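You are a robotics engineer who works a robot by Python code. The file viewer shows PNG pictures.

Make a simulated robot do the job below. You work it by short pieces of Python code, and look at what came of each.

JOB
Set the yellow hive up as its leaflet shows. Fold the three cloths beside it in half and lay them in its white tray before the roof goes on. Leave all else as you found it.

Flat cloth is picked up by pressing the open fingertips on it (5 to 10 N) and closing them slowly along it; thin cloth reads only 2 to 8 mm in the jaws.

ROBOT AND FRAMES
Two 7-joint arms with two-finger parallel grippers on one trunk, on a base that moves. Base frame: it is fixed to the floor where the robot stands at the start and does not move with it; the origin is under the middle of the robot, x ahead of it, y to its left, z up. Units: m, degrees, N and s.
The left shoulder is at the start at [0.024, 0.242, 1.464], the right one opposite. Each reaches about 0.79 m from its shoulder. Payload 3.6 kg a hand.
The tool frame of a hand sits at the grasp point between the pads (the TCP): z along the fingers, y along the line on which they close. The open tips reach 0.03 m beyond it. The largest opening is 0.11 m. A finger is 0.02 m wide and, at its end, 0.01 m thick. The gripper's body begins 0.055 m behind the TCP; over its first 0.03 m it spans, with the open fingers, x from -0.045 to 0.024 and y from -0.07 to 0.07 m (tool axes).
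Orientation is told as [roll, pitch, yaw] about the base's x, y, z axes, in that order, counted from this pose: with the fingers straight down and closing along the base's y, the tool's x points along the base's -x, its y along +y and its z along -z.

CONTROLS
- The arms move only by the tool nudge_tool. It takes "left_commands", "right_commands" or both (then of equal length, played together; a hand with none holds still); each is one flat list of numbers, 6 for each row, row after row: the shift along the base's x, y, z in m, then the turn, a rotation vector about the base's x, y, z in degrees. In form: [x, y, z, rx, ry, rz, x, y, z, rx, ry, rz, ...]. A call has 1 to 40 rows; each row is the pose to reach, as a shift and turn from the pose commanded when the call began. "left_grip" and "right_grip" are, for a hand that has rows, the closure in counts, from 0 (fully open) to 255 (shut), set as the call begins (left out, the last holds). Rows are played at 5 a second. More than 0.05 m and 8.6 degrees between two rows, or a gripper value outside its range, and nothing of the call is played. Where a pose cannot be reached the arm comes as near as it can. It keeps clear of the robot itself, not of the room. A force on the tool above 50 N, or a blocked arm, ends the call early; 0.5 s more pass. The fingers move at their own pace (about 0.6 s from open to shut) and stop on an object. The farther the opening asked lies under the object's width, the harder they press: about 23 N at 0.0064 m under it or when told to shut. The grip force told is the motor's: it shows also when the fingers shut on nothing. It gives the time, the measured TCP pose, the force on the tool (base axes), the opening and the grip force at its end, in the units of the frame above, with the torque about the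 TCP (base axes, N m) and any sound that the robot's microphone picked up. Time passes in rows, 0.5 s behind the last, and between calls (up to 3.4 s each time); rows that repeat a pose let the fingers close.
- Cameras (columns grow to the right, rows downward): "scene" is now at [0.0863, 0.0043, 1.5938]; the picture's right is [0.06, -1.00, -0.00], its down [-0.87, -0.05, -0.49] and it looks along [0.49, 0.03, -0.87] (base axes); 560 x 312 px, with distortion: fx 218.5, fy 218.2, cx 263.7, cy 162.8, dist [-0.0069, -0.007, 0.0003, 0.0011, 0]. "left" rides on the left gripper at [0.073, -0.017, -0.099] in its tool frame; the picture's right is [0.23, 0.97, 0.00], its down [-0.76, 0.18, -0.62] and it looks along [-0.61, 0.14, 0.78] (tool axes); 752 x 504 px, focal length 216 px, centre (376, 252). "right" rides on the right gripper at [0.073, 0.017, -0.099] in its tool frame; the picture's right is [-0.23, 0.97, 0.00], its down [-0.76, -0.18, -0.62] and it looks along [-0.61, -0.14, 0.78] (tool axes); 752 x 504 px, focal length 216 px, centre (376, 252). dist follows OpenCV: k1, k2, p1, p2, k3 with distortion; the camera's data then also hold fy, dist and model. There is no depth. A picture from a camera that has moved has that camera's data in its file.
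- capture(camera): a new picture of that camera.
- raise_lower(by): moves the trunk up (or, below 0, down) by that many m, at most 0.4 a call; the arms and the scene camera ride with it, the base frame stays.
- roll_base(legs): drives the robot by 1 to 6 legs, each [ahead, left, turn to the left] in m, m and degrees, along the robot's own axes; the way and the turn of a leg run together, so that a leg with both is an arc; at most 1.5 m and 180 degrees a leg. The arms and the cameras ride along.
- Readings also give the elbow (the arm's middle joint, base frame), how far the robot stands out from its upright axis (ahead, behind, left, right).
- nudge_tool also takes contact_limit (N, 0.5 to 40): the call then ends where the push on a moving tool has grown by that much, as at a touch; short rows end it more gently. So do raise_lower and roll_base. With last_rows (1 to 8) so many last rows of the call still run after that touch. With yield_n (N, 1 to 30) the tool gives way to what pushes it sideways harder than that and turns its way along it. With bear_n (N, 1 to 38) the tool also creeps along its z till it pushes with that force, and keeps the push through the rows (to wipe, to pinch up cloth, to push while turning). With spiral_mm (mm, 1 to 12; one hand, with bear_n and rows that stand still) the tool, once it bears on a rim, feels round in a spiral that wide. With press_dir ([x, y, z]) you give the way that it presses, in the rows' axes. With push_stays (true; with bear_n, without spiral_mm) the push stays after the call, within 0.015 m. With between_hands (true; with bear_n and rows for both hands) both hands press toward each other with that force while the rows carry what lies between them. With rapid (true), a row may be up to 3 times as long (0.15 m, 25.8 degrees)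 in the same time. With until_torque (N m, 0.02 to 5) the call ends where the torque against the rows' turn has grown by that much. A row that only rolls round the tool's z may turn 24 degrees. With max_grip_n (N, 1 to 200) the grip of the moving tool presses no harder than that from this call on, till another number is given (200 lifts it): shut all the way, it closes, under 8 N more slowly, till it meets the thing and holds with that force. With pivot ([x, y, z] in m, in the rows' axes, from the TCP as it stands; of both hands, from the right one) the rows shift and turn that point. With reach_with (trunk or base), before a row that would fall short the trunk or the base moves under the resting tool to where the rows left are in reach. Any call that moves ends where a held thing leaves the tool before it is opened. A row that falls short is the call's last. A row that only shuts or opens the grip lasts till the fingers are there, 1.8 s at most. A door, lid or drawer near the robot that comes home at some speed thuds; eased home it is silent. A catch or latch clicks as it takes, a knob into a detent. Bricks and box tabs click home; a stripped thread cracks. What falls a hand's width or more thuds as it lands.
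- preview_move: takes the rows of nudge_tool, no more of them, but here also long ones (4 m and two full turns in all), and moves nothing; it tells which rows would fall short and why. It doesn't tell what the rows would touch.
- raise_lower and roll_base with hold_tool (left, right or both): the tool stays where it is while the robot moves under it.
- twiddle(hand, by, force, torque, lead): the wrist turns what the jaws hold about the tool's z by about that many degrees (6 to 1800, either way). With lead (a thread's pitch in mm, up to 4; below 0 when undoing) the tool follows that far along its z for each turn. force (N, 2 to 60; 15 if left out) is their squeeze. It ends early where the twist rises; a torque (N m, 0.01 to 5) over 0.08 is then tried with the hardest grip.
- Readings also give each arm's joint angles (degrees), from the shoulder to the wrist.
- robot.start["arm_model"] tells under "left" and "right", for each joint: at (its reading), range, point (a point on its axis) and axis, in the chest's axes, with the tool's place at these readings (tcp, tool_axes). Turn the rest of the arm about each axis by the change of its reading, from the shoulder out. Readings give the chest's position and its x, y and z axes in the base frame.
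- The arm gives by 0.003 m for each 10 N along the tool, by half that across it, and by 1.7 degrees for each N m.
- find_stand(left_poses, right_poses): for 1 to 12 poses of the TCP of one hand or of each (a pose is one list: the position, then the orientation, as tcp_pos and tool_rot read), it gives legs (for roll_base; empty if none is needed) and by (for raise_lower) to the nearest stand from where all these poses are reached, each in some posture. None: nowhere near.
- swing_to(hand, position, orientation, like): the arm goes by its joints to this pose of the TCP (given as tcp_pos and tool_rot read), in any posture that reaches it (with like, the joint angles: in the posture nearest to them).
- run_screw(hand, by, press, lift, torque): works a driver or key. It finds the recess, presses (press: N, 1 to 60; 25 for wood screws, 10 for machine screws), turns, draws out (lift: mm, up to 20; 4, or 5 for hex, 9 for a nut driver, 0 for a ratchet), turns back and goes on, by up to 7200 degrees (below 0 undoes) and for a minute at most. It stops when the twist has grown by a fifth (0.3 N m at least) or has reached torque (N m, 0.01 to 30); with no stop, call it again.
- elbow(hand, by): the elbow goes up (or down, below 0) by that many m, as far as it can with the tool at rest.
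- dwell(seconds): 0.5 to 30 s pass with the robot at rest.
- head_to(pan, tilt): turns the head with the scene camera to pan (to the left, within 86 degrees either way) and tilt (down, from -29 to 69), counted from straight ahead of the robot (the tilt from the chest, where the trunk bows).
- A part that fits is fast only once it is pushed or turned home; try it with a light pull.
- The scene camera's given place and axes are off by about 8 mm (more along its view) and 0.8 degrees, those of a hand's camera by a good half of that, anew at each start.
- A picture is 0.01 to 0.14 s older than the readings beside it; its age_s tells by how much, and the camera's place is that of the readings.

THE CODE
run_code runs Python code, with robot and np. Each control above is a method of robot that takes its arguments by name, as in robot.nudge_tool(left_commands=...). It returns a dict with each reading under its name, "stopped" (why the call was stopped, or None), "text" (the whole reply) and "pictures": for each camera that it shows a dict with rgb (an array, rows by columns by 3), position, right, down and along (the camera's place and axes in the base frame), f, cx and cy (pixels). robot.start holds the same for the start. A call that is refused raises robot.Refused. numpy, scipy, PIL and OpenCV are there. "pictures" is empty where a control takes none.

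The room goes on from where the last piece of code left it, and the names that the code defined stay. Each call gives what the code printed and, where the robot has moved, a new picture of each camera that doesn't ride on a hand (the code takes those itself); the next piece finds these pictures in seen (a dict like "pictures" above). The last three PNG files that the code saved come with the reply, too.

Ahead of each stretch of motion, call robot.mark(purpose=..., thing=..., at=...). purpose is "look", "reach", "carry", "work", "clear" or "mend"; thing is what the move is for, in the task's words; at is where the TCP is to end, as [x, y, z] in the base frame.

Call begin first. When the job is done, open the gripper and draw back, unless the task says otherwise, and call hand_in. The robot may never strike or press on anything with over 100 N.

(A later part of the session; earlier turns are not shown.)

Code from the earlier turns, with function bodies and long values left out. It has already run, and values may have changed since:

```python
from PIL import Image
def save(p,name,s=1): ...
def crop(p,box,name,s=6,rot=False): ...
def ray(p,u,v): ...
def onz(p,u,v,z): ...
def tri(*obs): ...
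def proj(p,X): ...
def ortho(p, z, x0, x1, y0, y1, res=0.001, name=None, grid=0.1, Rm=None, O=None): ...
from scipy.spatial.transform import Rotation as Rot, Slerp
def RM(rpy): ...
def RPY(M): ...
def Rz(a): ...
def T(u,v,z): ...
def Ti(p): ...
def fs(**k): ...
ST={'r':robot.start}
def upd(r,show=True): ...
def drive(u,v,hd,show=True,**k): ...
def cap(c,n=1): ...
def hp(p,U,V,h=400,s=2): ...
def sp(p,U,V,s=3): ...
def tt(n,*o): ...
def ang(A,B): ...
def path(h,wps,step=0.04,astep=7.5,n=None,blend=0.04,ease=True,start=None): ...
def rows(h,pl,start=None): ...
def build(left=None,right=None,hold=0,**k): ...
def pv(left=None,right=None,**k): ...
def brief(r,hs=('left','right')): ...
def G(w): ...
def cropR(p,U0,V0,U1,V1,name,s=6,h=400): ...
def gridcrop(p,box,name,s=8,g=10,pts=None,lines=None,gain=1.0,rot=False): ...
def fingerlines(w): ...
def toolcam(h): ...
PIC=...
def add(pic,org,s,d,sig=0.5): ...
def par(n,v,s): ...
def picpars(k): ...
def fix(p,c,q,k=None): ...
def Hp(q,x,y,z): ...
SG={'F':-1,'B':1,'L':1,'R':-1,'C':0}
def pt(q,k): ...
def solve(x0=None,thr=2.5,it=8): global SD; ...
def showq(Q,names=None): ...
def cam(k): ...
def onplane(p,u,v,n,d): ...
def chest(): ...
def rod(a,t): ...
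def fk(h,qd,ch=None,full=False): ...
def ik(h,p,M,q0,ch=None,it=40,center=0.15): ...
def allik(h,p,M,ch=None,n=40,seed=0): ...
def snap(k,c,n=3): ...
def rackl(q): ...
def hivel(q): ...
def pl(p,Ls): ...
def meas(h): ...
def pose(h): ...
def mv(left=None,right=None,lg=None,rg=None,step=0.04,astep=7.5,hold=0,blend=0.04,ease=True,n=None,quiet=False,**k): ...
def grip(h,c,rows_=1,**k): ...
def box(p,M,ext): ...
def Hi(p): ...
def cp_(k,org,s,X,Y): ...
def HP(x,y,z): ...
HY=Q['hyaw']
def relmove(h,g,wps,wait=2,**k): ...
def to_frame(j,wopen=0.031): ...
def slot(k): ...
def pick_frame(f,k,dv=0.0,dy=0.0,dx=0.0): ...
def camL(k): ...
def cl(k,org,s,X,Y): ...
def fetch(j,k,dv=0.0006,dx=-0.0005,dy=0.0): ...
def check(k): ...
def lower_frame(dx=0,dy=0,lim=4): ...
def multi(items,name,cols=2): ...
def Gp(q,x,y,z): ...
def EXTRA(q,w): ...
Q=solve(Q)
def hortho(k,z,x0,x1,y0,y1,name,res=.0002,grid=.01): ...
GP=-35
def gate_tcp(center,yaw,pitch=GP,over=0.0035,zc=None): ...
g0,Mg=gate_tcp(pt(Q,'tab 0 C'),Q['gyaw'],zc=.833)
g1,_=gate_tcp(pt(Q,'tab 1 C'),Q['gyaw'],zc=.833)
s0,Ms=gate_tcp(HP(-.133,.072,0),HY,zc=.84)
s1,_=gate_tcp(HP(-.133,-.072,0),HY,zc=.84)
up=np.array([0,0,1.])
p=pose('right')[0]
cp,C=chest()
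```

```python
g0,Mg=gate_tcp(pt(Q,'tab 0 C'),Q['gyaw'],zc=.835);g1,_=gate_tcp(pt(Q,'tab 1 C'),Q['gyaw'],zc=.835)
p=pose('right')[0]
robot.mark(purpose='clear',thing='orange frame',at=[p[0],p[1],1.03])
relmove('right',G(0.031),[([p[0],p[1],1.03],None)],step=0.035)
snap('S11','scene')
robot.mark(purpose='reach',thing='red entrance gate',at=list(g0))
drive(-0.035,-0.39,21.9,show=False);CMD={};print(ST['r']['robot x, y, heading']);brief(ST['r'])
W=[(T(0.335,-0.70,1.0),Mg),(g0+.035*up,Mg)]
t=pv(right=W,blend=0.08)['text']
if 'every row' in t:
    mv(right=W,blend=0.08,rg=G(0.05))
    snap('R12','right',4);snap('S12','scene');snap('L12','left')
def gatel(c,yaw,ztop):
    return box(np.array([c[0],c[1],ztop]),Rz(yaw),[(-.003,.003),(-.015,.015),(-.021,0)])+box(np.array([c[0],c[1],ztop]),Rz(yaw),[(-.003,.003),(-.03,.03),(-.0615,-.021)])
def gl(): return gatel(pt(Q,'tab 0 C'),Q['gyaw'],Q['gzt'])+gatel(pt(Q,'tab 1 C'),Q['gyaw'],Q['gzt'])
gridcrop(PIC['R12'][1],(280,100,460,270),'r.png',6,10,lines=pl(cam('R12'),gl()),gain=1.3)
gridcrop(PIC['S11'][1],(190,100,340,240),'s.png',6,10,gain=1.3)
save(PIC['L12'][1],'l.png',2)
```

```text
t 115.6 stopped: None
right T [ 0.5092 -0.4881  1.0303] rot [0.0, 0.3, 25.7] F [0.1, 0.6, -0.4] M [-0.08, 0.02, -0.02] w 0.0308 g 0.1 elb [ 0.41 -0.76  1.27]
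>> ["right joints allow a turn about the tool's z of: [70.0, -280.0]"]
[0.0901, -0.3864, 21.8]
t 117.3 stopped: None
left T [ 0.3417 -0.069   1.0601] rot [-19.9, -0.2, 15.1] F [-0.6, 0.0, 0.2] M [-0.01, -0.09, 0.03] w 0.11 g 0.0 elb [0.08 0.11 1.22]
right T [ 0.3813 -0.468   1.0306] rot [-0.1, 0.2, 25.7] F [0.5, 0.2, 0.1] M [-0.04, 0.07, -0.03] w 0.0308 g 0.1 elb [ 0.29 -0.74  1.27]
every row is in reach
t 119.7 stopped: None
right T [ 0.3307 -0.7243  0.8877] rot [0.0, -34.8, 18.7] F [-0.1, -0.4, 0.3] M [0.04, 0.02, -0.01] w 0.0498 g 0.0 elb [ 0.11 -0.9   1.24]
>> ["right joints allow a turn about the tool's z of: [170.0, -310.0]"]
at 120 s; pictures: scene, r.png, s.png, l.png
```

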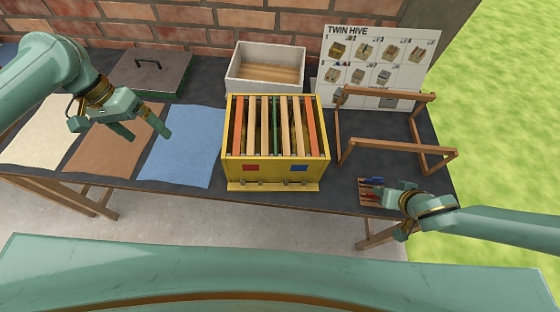

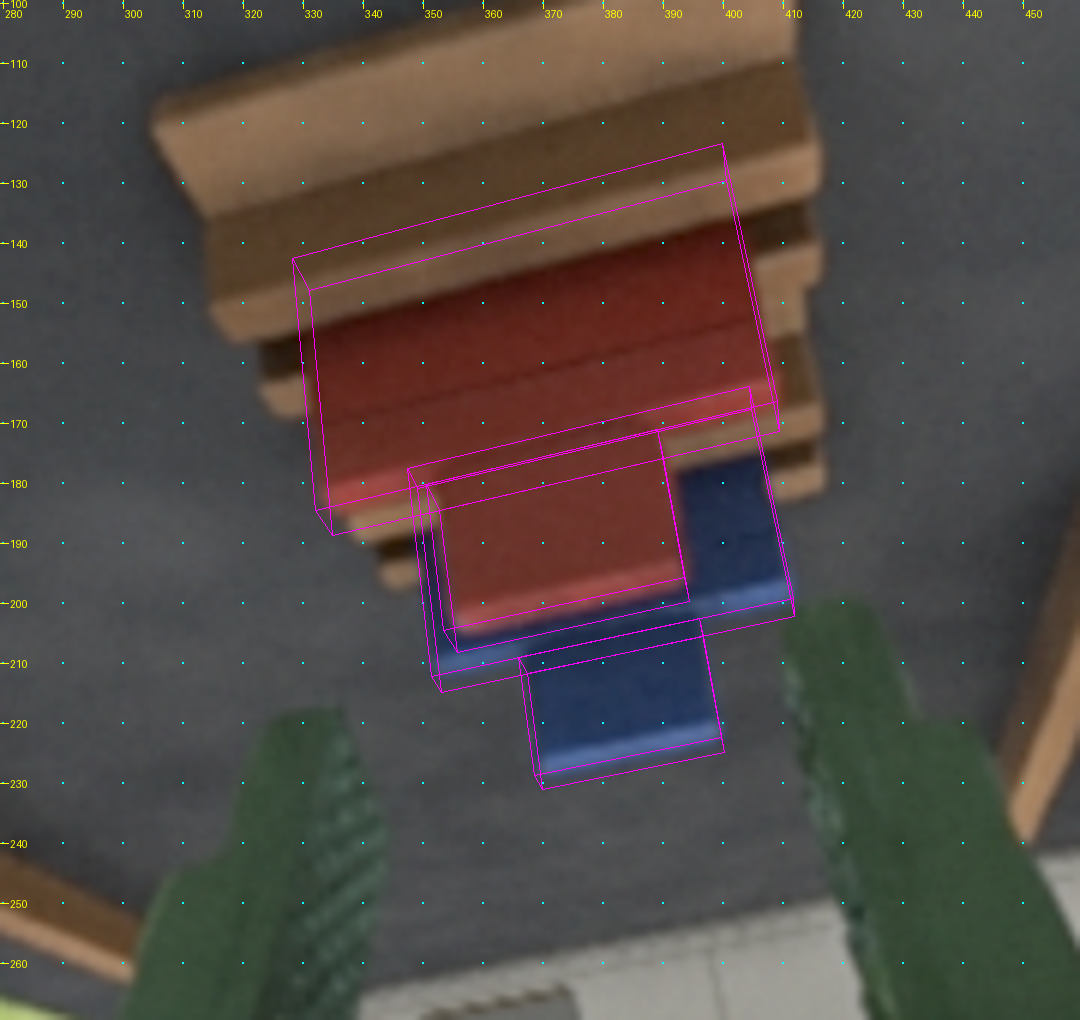

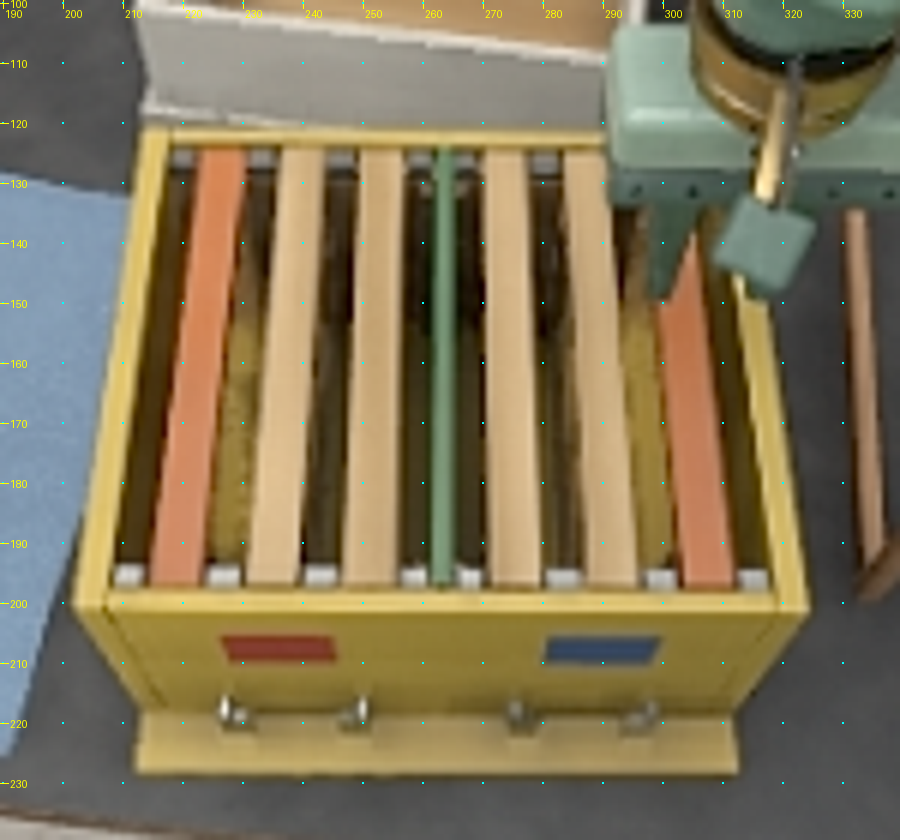

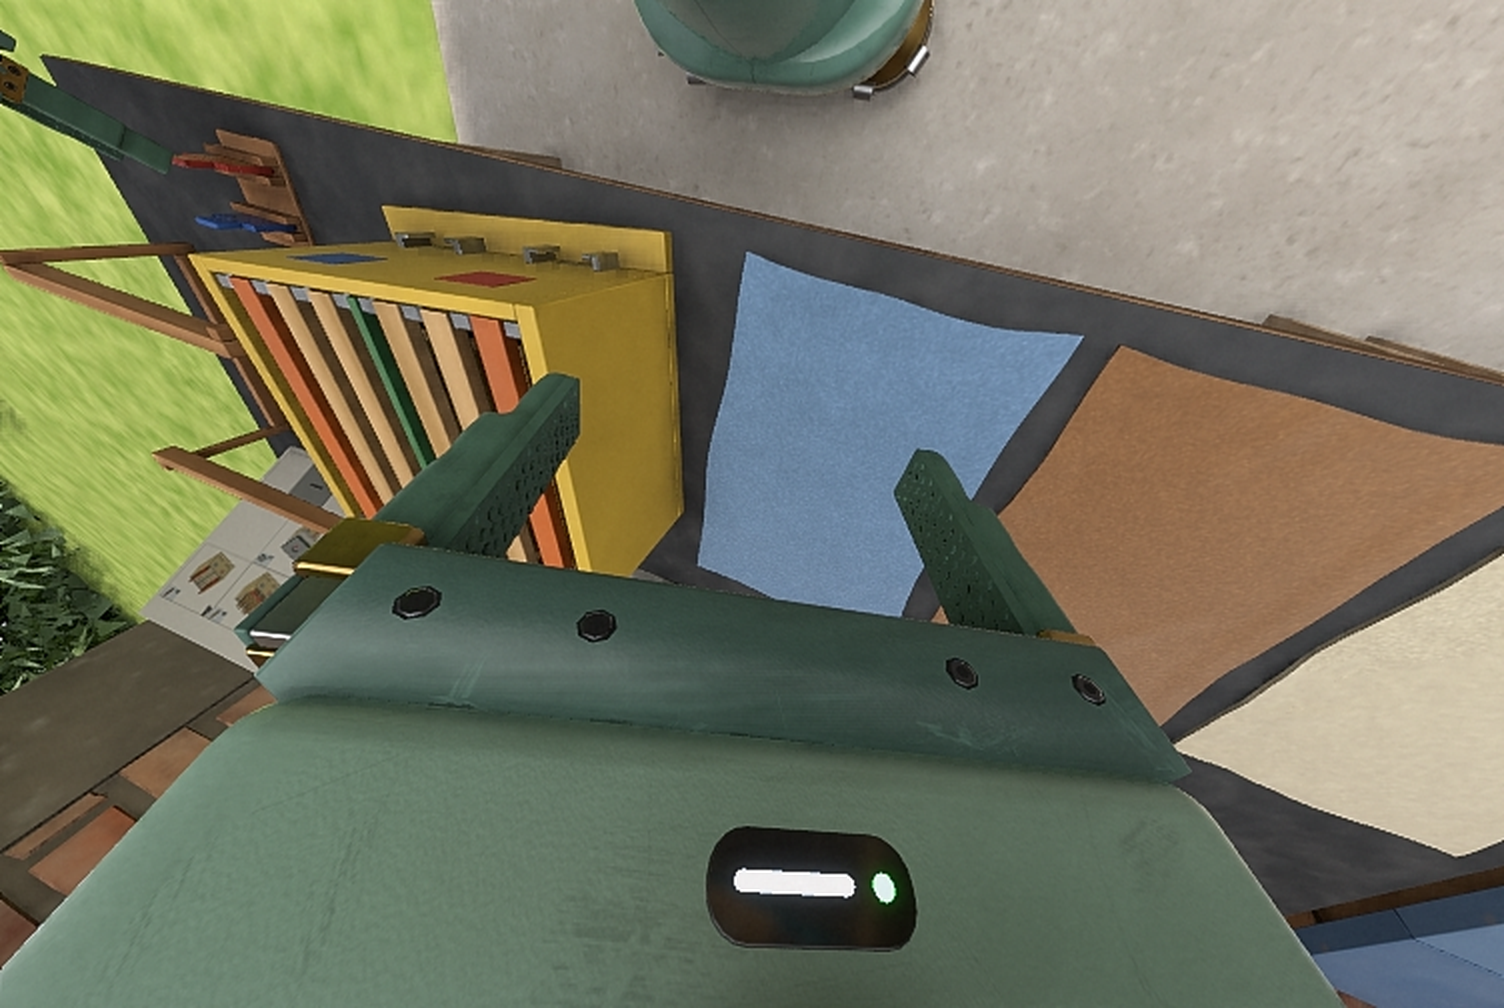

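```python
picpars('R12');picpars('L12')
add('R12',(280,100),6,{'tab 0 R':(453,623),'tab 0 L':(688,571),'sho 0 R':(322,503),'sho 0 L':(778,387),'tab 1 R':(539,769),'tab 1 L':(722,727),'sho 1 R':(436,667),'sho 1 L':(793,588),'gst FR':(151,127)},0.5)
add('L12',(0,0),2,{'board R':(382,207),'board L':(664,232),'top FR':(189,254),'top FL':(534,307),'gst FR':(216,130),'gst FL':(272,141),'tab 0 R':(172,159),'tab 1 R':(196,220)},0.9)
Q=solve(Q)
def off(k): return np.array([Q['p%s%d'%(k,i)] for i in range(3)])
def tooltrue(k,h):
    """true TCP pose at picture k (from the corrected camera)"""
    c=cam(k);t=cam('Rt' if h=='right' else 'Lt')
    C=np.stack([c['right'],c['down'],c['along']],1);Ct=np.stack([t['right'],t['down'],t['along']],1)
    M=C@Ct.T;return c['position']-M@t['position'],M
for k in('R12','L12'): print(k,Ti(off(k))*1000,[round(Q['q%s%d'%(k,i)],2) for i in range(3)])
Pt,Mt=tooltrue('R12','right');eR=Pt-pose('right')[0];print('true-cmd',Ti(eR)*1000,RPY(Mt))
g0,Mg=gate_tcp(pt(Q,'tab 0 C'),Q['gyaw'],zc=.835);g1,_=gate_tcp(pt(Q,'tab 1 C'),Q['gyaw'],zc=.835)
print(Ti(g0),Ti(g0-eR))
```

```text
rms 0.5726225264165282
('L12', 'tab 0 R') [-3.5119 -0.2922]
R12 [ 0.8392 -0.5334  0.9305] [0.12, -0.05, -0.06]
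L12 [0.5377 1.095  0.3942] [-0.05, -0.07, 0.03]
true-cmd [ 1.4669 -1.0921  0.4682] [  0.1578 -34.8302  18.5025]
[ 0.3301 -0.7237  0.8538] [ 0.3287 -0.7226  0.8534]
at 120 s; pictures: none, as the robot has not moved
```

```python
robot.mark(purpose='reach',thing='red entrance gate',at=list(g0-eR))
mv(right=[(g0-eR,Mg)],step=0.015,quiet=True)
r=grip('right',255)
snap('R13','right',4)
gridcrop(PIC['R13'][1],(300,100,460,270),'a.png',6,10,gain=1.3)
assert 0.026<r['right_gripper_width']<0.033
def slot_tcp(y,zbot,x=-.133,tilt=0.):
    """TCP pose that puts the gate's bottom centre at hive (x,y,zbot)"""
    M=RM([0,GP-tilt,HY]);return HP(x,y,zbot)-M@GB,M
GB=Mg.T@(np.array([*pt(Q,'tab 0 C')[:2],Q['gz']])-g0)  # gate bottom centre in the tool frame
s0,Ms=slot_tcp(.072,.83,x=-.139)
robot.mark(purpose='carry',thing='red entrance gate',at=list(slot_tcp(.072,.792)[0]))
W=[(g0-eR+.06*up,Mg),(slot_tcp(-.16,.845,x=-.175)[0],None),(slot_tcp(.072,.84,x=-.17)[0],Ms),(s0-eR,Ms)]
t=pv(right=W,blend=.03,step=.035)['text']
if 'every row' in t:
    mv(right=W,blend=.03,step=.035)
    snap('R14','right',4);snap('S14','scene');snap('L14','left',4)
    gridcrop(PIC['R14'][1],(230,60,530,280),'r.png',5,10,gain=1.3)
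    gridcrop(PIC['L14'][1],(180,80,350,170),'l.png',8,10,gain=1.3)
```

```text
t 121.4 stopped: None
right T [ 0.3299 -0.7226  0.8533] rot [0.0, -34.7, 18.6] F [0.1, -0.4, 0.0] M [0.05, 0.02, 0.0] w 0.029 g 22.9 elb [ 0.12 -0.89  1.22]
>> ['left_mean force: [-0.29, 0.19, 0.16]', 'right_mean force: [0.16, -0.27, 0.08]', "right joints allow a turn about the tool's z of: [170.0, -320.0]"]
every row is in reach
t 124.9 stopped: None
right T [ 0.329  -0.322   0.8989] rot [0.2, -34.8, 25.3] F [0.0, -0.4, -0.2] M [0.03, 0.01, -0.01] w 0.029 g 23.1 elb [ 0.2  -0.62  1.11]
>> ["right joints allow a turn about the tool's z of: [90.0, -330.0]"]
at 125 s; pictures: scene, a.png, r.png, l.png
```

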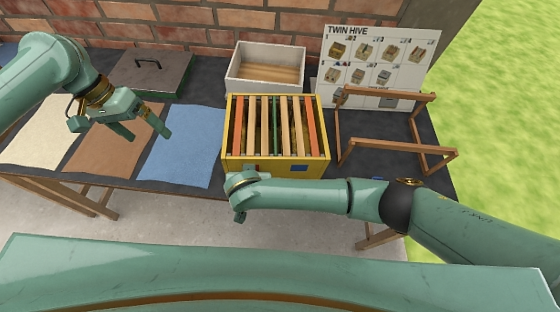

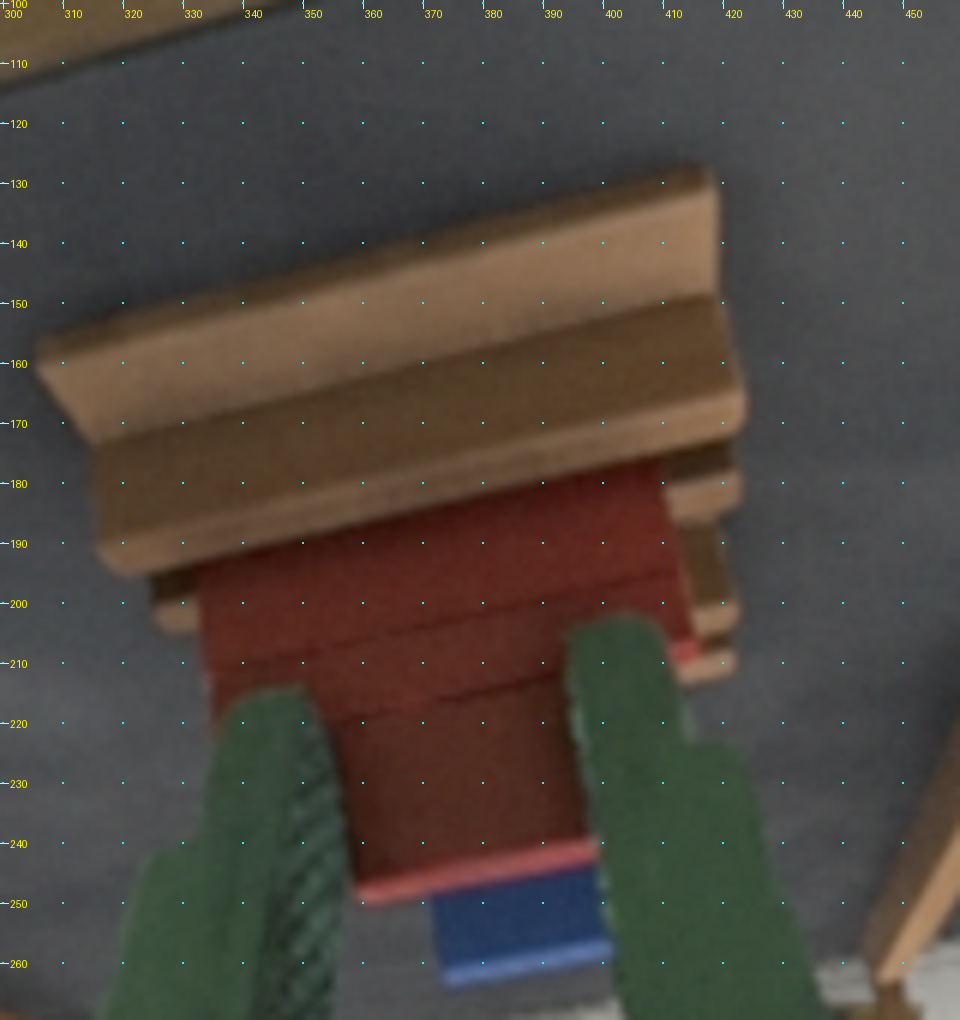

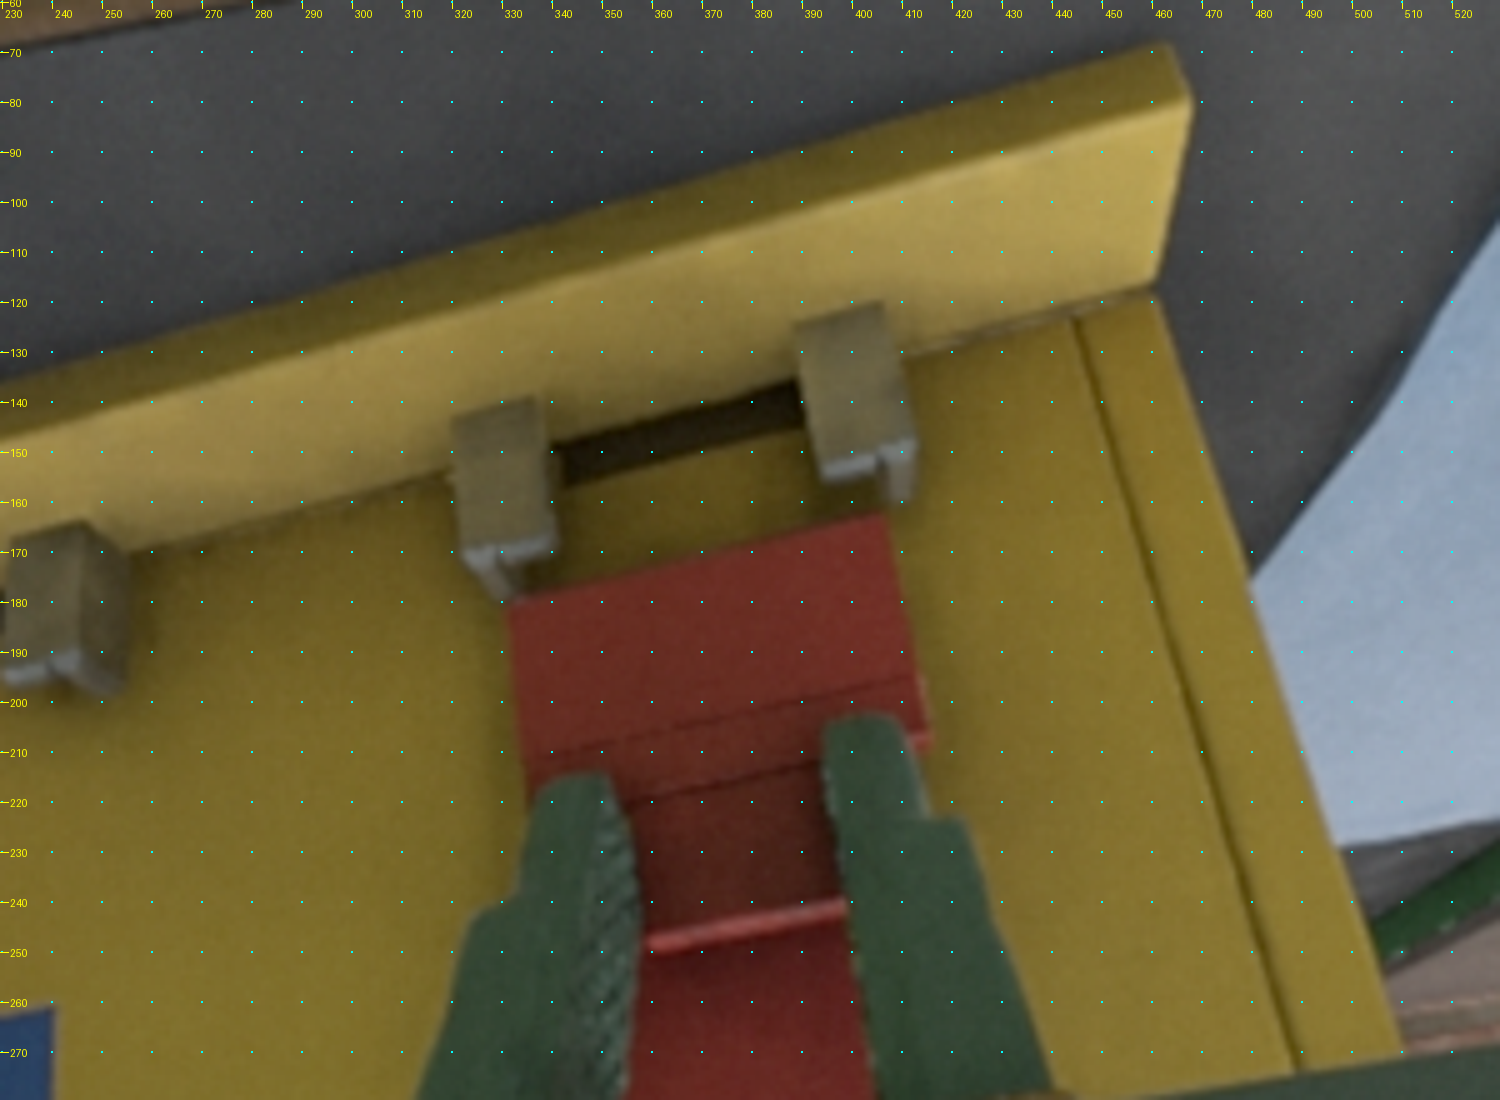

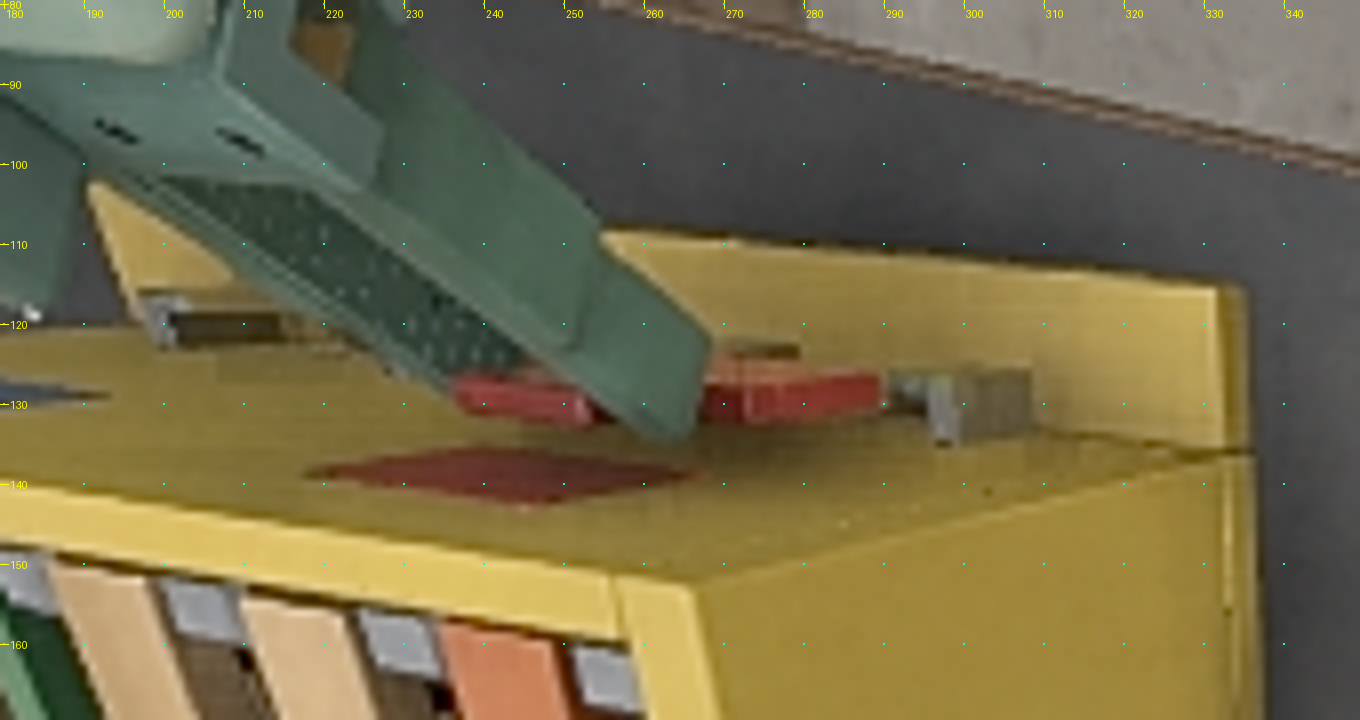

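```python
def EXTRA2(q,w):
    if w[0]=='wb': return Hp(q,-q['a'],SG[w[1]]*q['b'],q['zf'])
    if w[0]=='lip': return Hp(q,-q['kl'],SG[w[1]]*(q['k'+w[2]]+(.0018 if w[2]=='1' else -.0018)),q['zf'] if w[3]=='b' else q['zk'])
    return EXTRA3(q,w)
par('kl',.14,1.)
picpars('R14');picpars('L14')
add('R14',(230,60),5,{'board L':(1193,101),'wb L':(1158,290),'brk L 1':(900,470),'brk L 0':(493,575),'brk R 0':(88,672),'lip L 1 b':(882,300),'lip L 0 b':(450,415),'lip R 0 b':(90,518),'lip L 1 t':(916,436),'lip L 0 t':(462,551)},0.6)
add('L14',(180,80),8,{'board L':(1214,290),'board R':(88,182),'top FL':(692,592),'wb L':(1224,452),'brk L 1':(945,410),'brk R 1':(163,320),'lip L 1 b':(1030,371)},0.5)
add('L14',(0,0),2,{'top FR':(189,254)},0.9)
Q=solve(Q);showq(Q,'a kb kl zk k0 k1 zf e hyaw'.split())
Pt,Mt=tooltrue('R14','right');print('true-cmd',Rz(HY).T@(Pt-pose('right')[0])*1000,RPY(Mt))
X,e=tri(cp_('R14',(230,60),5,884,510),cp_('L14',(180,80),8,881,374));print('gate bottom front left',Hi(X),e)
print('bottom front right',Hi(onz(*cp_('R14',(230,60),5,506,602),X[2])))
hn=Rz(Q['hyaw'])@[0,1,0];yl=Hi(X)[1]
for n,a,y in[('bottom back',(881,418),yl),('shoulder back',(745,421),yl),('shoulder front',(745,378),yl),('tab back',(586,421),yl-.015),('finger',(682,442),yl-.008)]: print(n,Hi(onplane(*cp_('L14',(180,80),8,*a),hn,hn@HP(0,y,0))))
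print('model',Hi(Pt+Mt@GB),Hi(Pt+Mt@[-.01,.02,.03]))
```

```text
rms 0.601610134034011
('L12', 'tab 0 R') [-3.4988 -0.3144]
('R14', 'lip R 0 b') [-1.7341 -0.173 ]
a 0.1283±0.0004, kb 0.1348±0.0004, kl 0.1408±0.0005, zk 0.8200±0.0012, k0 0.0372±0.0003, k1 0.1061±0.0004, zf 0.7923±0.0012, e 0.1585±0.0005, hyaw 25.4153±0.1007
true-cmd [ 1.7649 -1.1321  0.1456] [  0.2701 -34.7311  25.1843]
gate bottom front left [-0.1423  0.1013  0.8326] [0.0002, 0.0002]
bottom front right [-0.1428  0.0423  0.8326]
bottom back [-0.1349  0.1013  0.8349]
shoulder back [-0.1377  0.1013  0.8721]
shoulder front [-0.1442  0.1013  0.87  ]
tab back [-0.1382  0.0863  0.8929]
finger [-0.1343  0.0933  0.8796]
model [-0.1388  0.0723  0.8296] [-0.135   0.0921  0.8805]
at 125 s; pictures: none, as the robot has not moved
```

```python
HY=Q['hyaw']
def insert_gate(dx,dy,dz,tilt):
    p,M=pose('right');b=p+M@GB
    M2=Rot.from_rotvec(Rz(HY)@[0,-tilt,0],degrees=True).as_matrix()@M
    b1=b+Rz(HY)@[dx,dy,-0.004];b2=b+Rz(HY)@[dx,dy,dz]
    return mv(right=[(b1-M2@GB,M2),(b2-M2@GB,M2)],step=0.004,blend=0.002,ease=False,contact_limit=4),b2-M2@GB
r,e_=insert_gate(0.006,0.0,-0.045,1.2);print(e_[2]+.0047)
snap('R15','right',3);snap('L15','left',3)
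gridcrop(PIC['R15'][1],(230,100,530,300),'r.png',4,10,gain=1.3)
gridcrop(PIC['L15'][1],(180,80,350,170),'l.png',8,10,gain=1.3)
```

```text
t 127.8 stopped: stopped in row 12 (right hand): the force on the tool changed by as much as was asked; the commanded pose now lies on the row's line, as far along as the tool got
right T [ 0.3331 -0.3217  0.8605] rot [0.1, -36.1, 25.3] F [1.0, -1.0, -1.0] M [0.01, -0.04, -0.07] w 0.029 g 23.9 elb [ 0.2  -0.61  1.11]
>> ["right joints allow a turn about the tool's z of: [80.0, -320.0]", "stopped in row 12 (right hand): the force on the tool changed by as much as was asked; the commanded pose now lies on the row's line, as far along as the tool got"]
0.8585060899722309
at 128 s; pictures: scene, r.png, l.png
```

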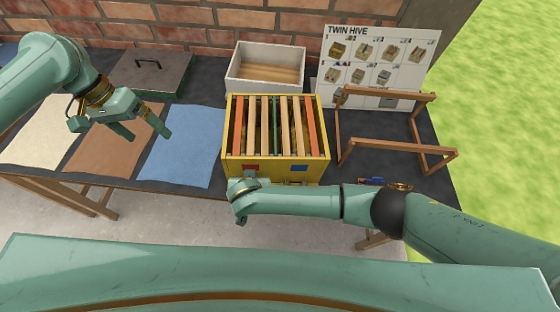

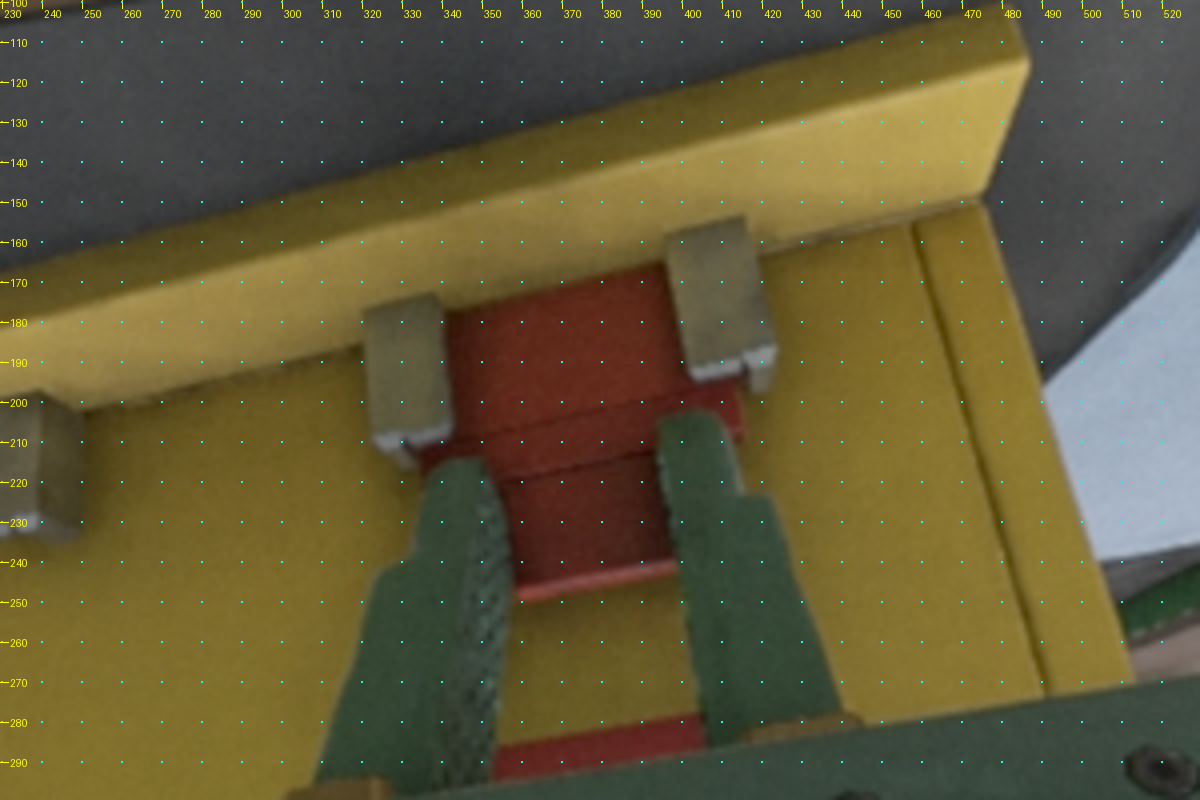

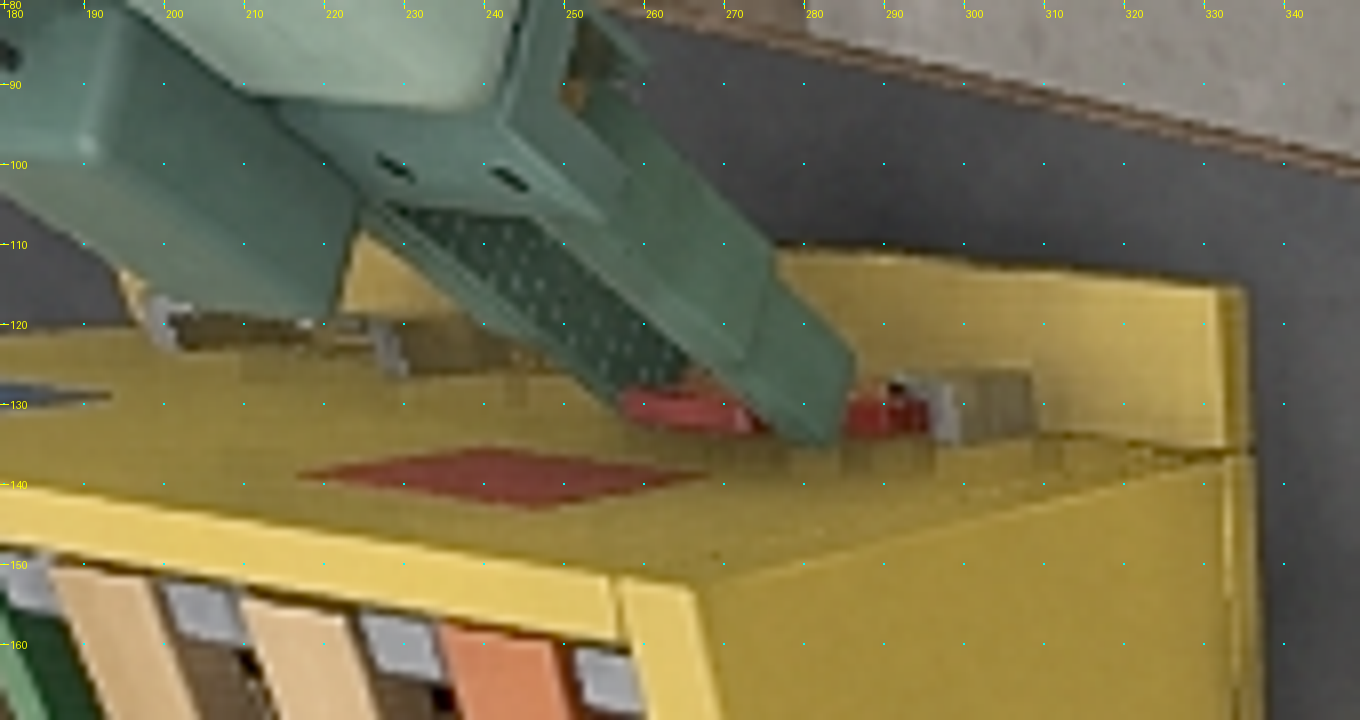

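```python
p,M=pose('right')
g1,Mg=gate_tcp(pt(Q,'tab 1 C'),Q['gyaw'],zc=.835)
robot.mark(purpose='reach',thing='blue entrance gate',at=list(g1-eR))
relmove('right',G(0.05),[(p+Rz(HY)@[-.035,0,.045],None),(slot_tcp(-.17,.85,x=-.17)[0],None),(g1-eR+.055*up,Mg),(g1-eR+.02*up,Mg)],blend=.03,step=.035)
snap('R16','right',3)
gridcrop(PIC['R16'][1],(280,100,460,270),'a.png',6,10,lines=pl(fix(PIC['R16'][1],'right',Q,'R12'),gatel(pt(Q,'tab 1 C'),Q['gyaw'],Q['gzt'])),gain=1.3)
```

```text
t 132.0 stopped: None
right T [ 0.3777 -0.7233  0.8735] rot [0.0, -35.1, 19.1] F [0.5, -0.3, 0.3] M [0.02, 0.08, 0.0] w 0.05 g 0.1 elb [ 0.13 -0.89  1.23]
>> ["right joints allow a turn about the tool's z of: [170.0, -310.0]"]
at 132 s; pictures: scene, a.png
```

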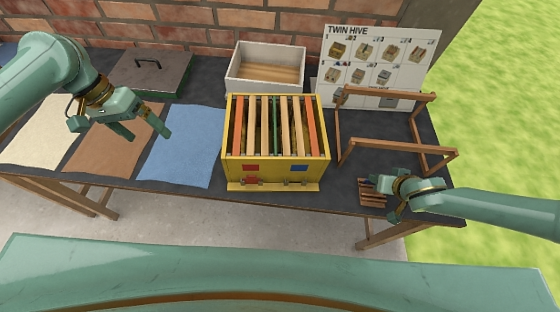

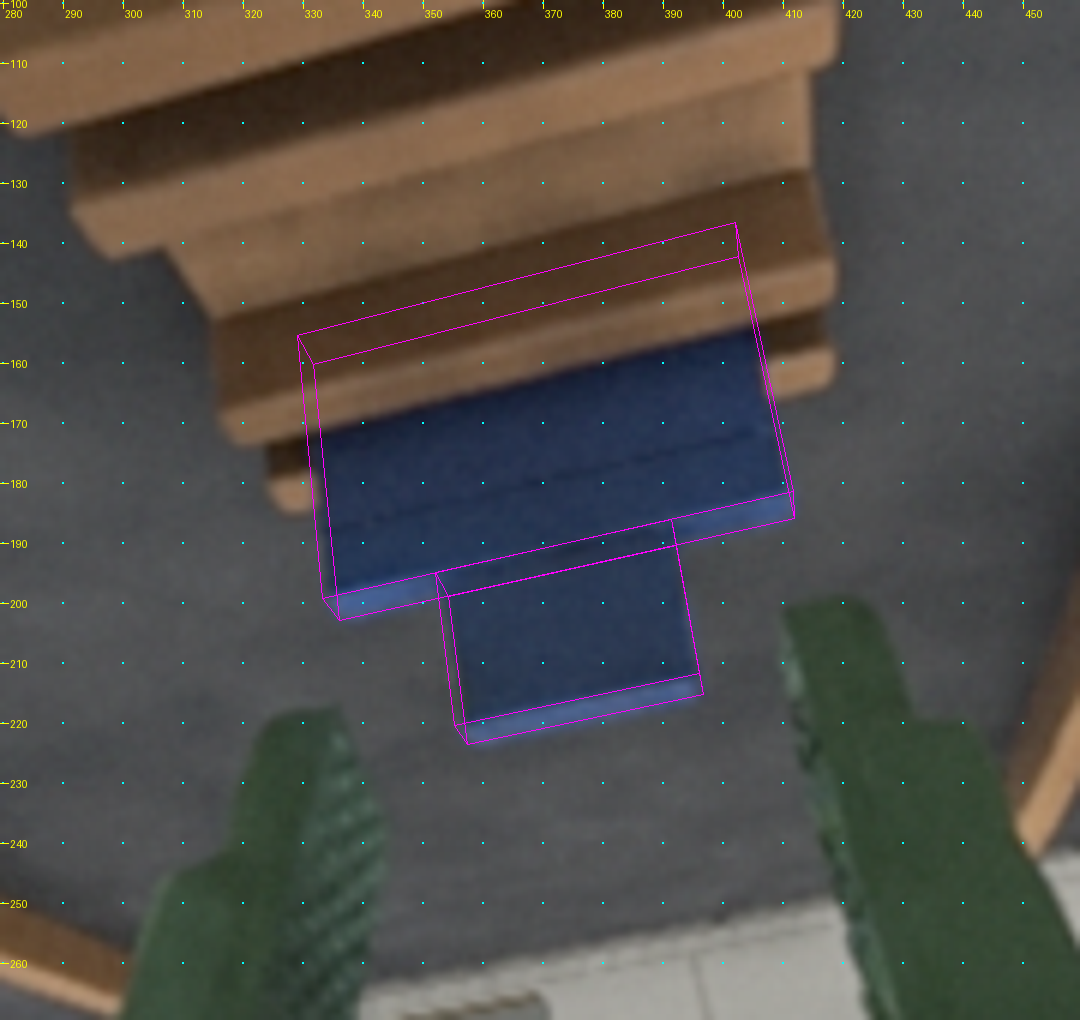

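```python
mv(right=[(g1-eR,Mg)],step=0.012,quiet=True)
r=grip('right',255)
assert 0.026<r['right_gripper_width']<0.033
s1,Ms=slot_tcp(-.072,.83,x=-.139)
robot.mark(purpose='carry',thing='blue entrance gate',at=list(slot_tcp(-.072,.792)[0]))
W=[(g1-eR+.06*up,Mg),(slot_tcp(-.2,.845,x=-.17)[0],None),(slot_tcp(-.072,.84,x=-.165)[0],Ms),(s1-eR,Ms)]
t=pv(right=W,blend=.03,step=.035)['text']
if 'every row' in t:
    mv(right=W,blend=.03,step=.035)
    snap('R17','right',4);snap('L17','left',4)
    gridcrop(PIC['R17'][1],(230,60,530,280),'r.png',5,10,gain=1.3)
    gridcrop(PIC['L17'][1],(150,80,320,170),'l.png',8,10,gain=1.3)
```

```text
t 134.0 stopped: None
right T [ 0.378  -0.7234  0.8536] rot [-0.1, -35.1, 19.1] F [-0.1, -0.3, 1.0] M [0.02, 0.01, 0.0] w 0.029 g 21.9 elb [ 0.14 -0.88  1.21]
>> ['left_mean force: [-0.37, 0.3, -0.03]', 'right_mean force: [-0.03, -0.26, 0.5]', "right joints allow a turn about the tool's z of: [180.0, -320.0]"]
every row is in reach
t 136.7 stopped: None
right T [ 0.3435 -0.4653  0.8992] rot [0.1, -34.9, 25.3] F [0.2, -0.4, -0.1] M [0.04, 0.03, 0.0] w 0.029 g 23.0 elb [ 0.2  -0.75  1.14]
>> ["right joints allow a turn about the tool's z of: [120.0, -330.0]"]
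at 137 s; pictures: scene, r.png, l.png
```

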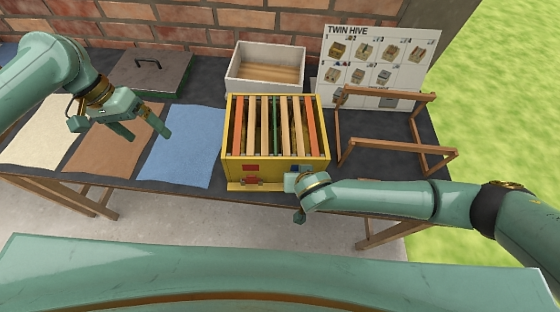

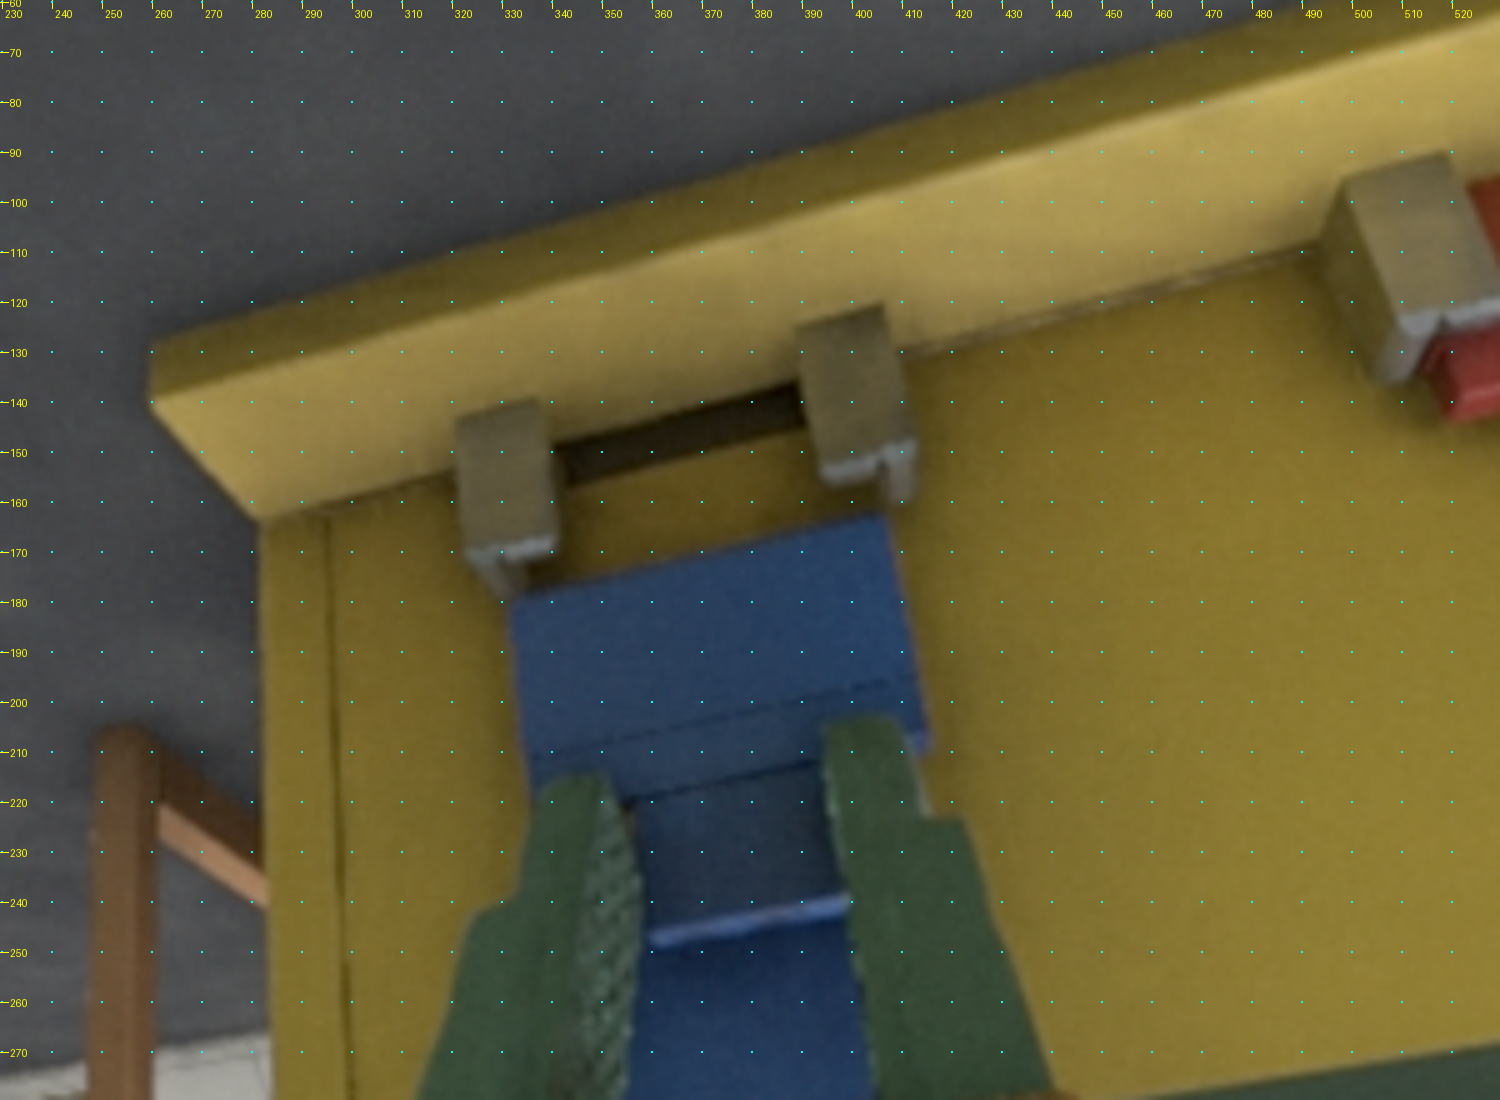

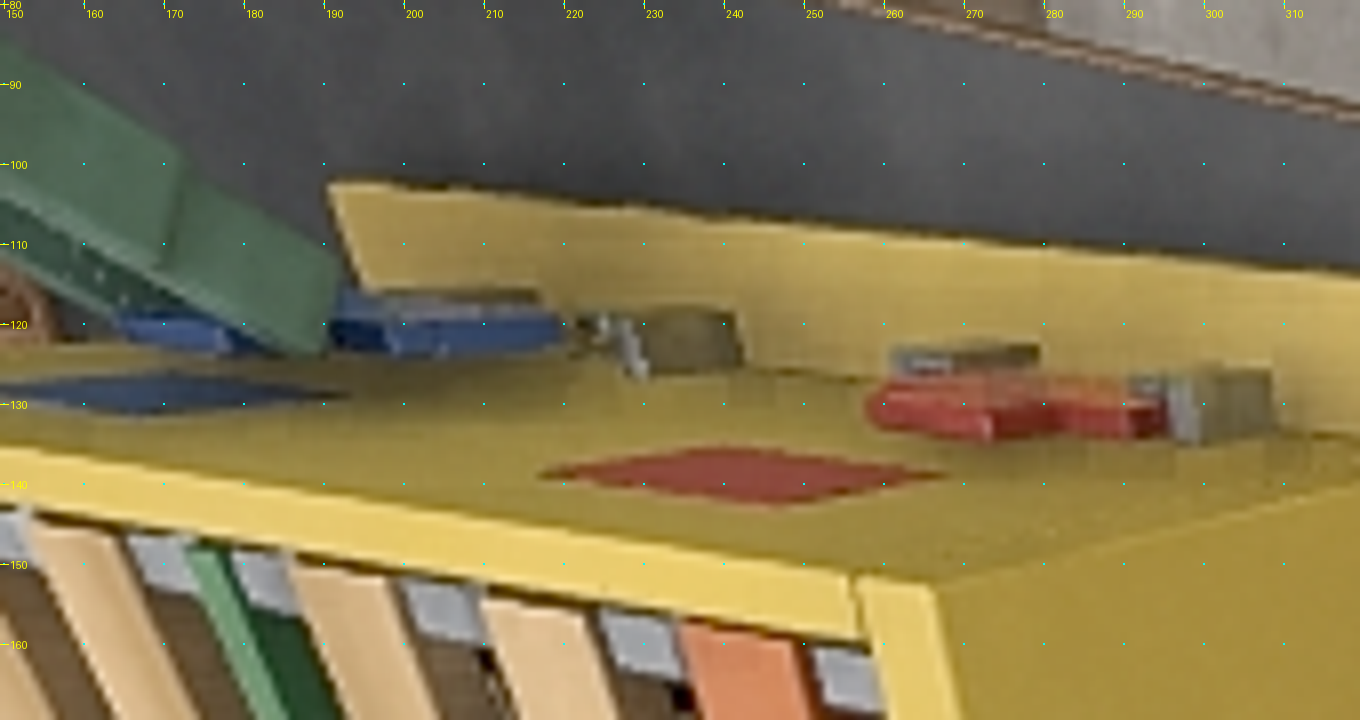

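```python
r,e_=insert_gate(0.0062,0.0,-0.045,1.2);print(e_[2]+.0047)
snap('R18','right',3)
gridcrop(PIC['R18'][1],(230,100,600,300),'r.png',4,10,gain=1.3)
gridcrop(PIC['L2'][1],(430,0,752,240),'a.png',5,10,gain=1.2)
gridcrop(PIC['S10'][1],(205,50,310,130),'s.png',10,10,gain=1.2)
```

```text
t 139.6 stopped: stopped in row 12 (right hand): the force on the tool changed by as much as was asked; the commanded pose now lies on the row's line, as far along as the tool got
right T [ 0.3482 -0.4649  0.8613] rot [0.1, -36.2, 25.4] F [-0.5, -0.4, 1.8] M [-0.04, 0.01, -0.04] w 0.029 g 23.6 elb [ 0.2  -0.74  1.13]
>> ["right joints allow a turn about the tool's z of: [130.0, -330.0]", "stopped in row 12 (right hand): the force on the tool changed by as much as was asked; the commanded pose now lies on the row's line, as far along as the tool got"]
0.8585066834842809
at 140 s; pictures: scene, r.png, a.png, s.png
```

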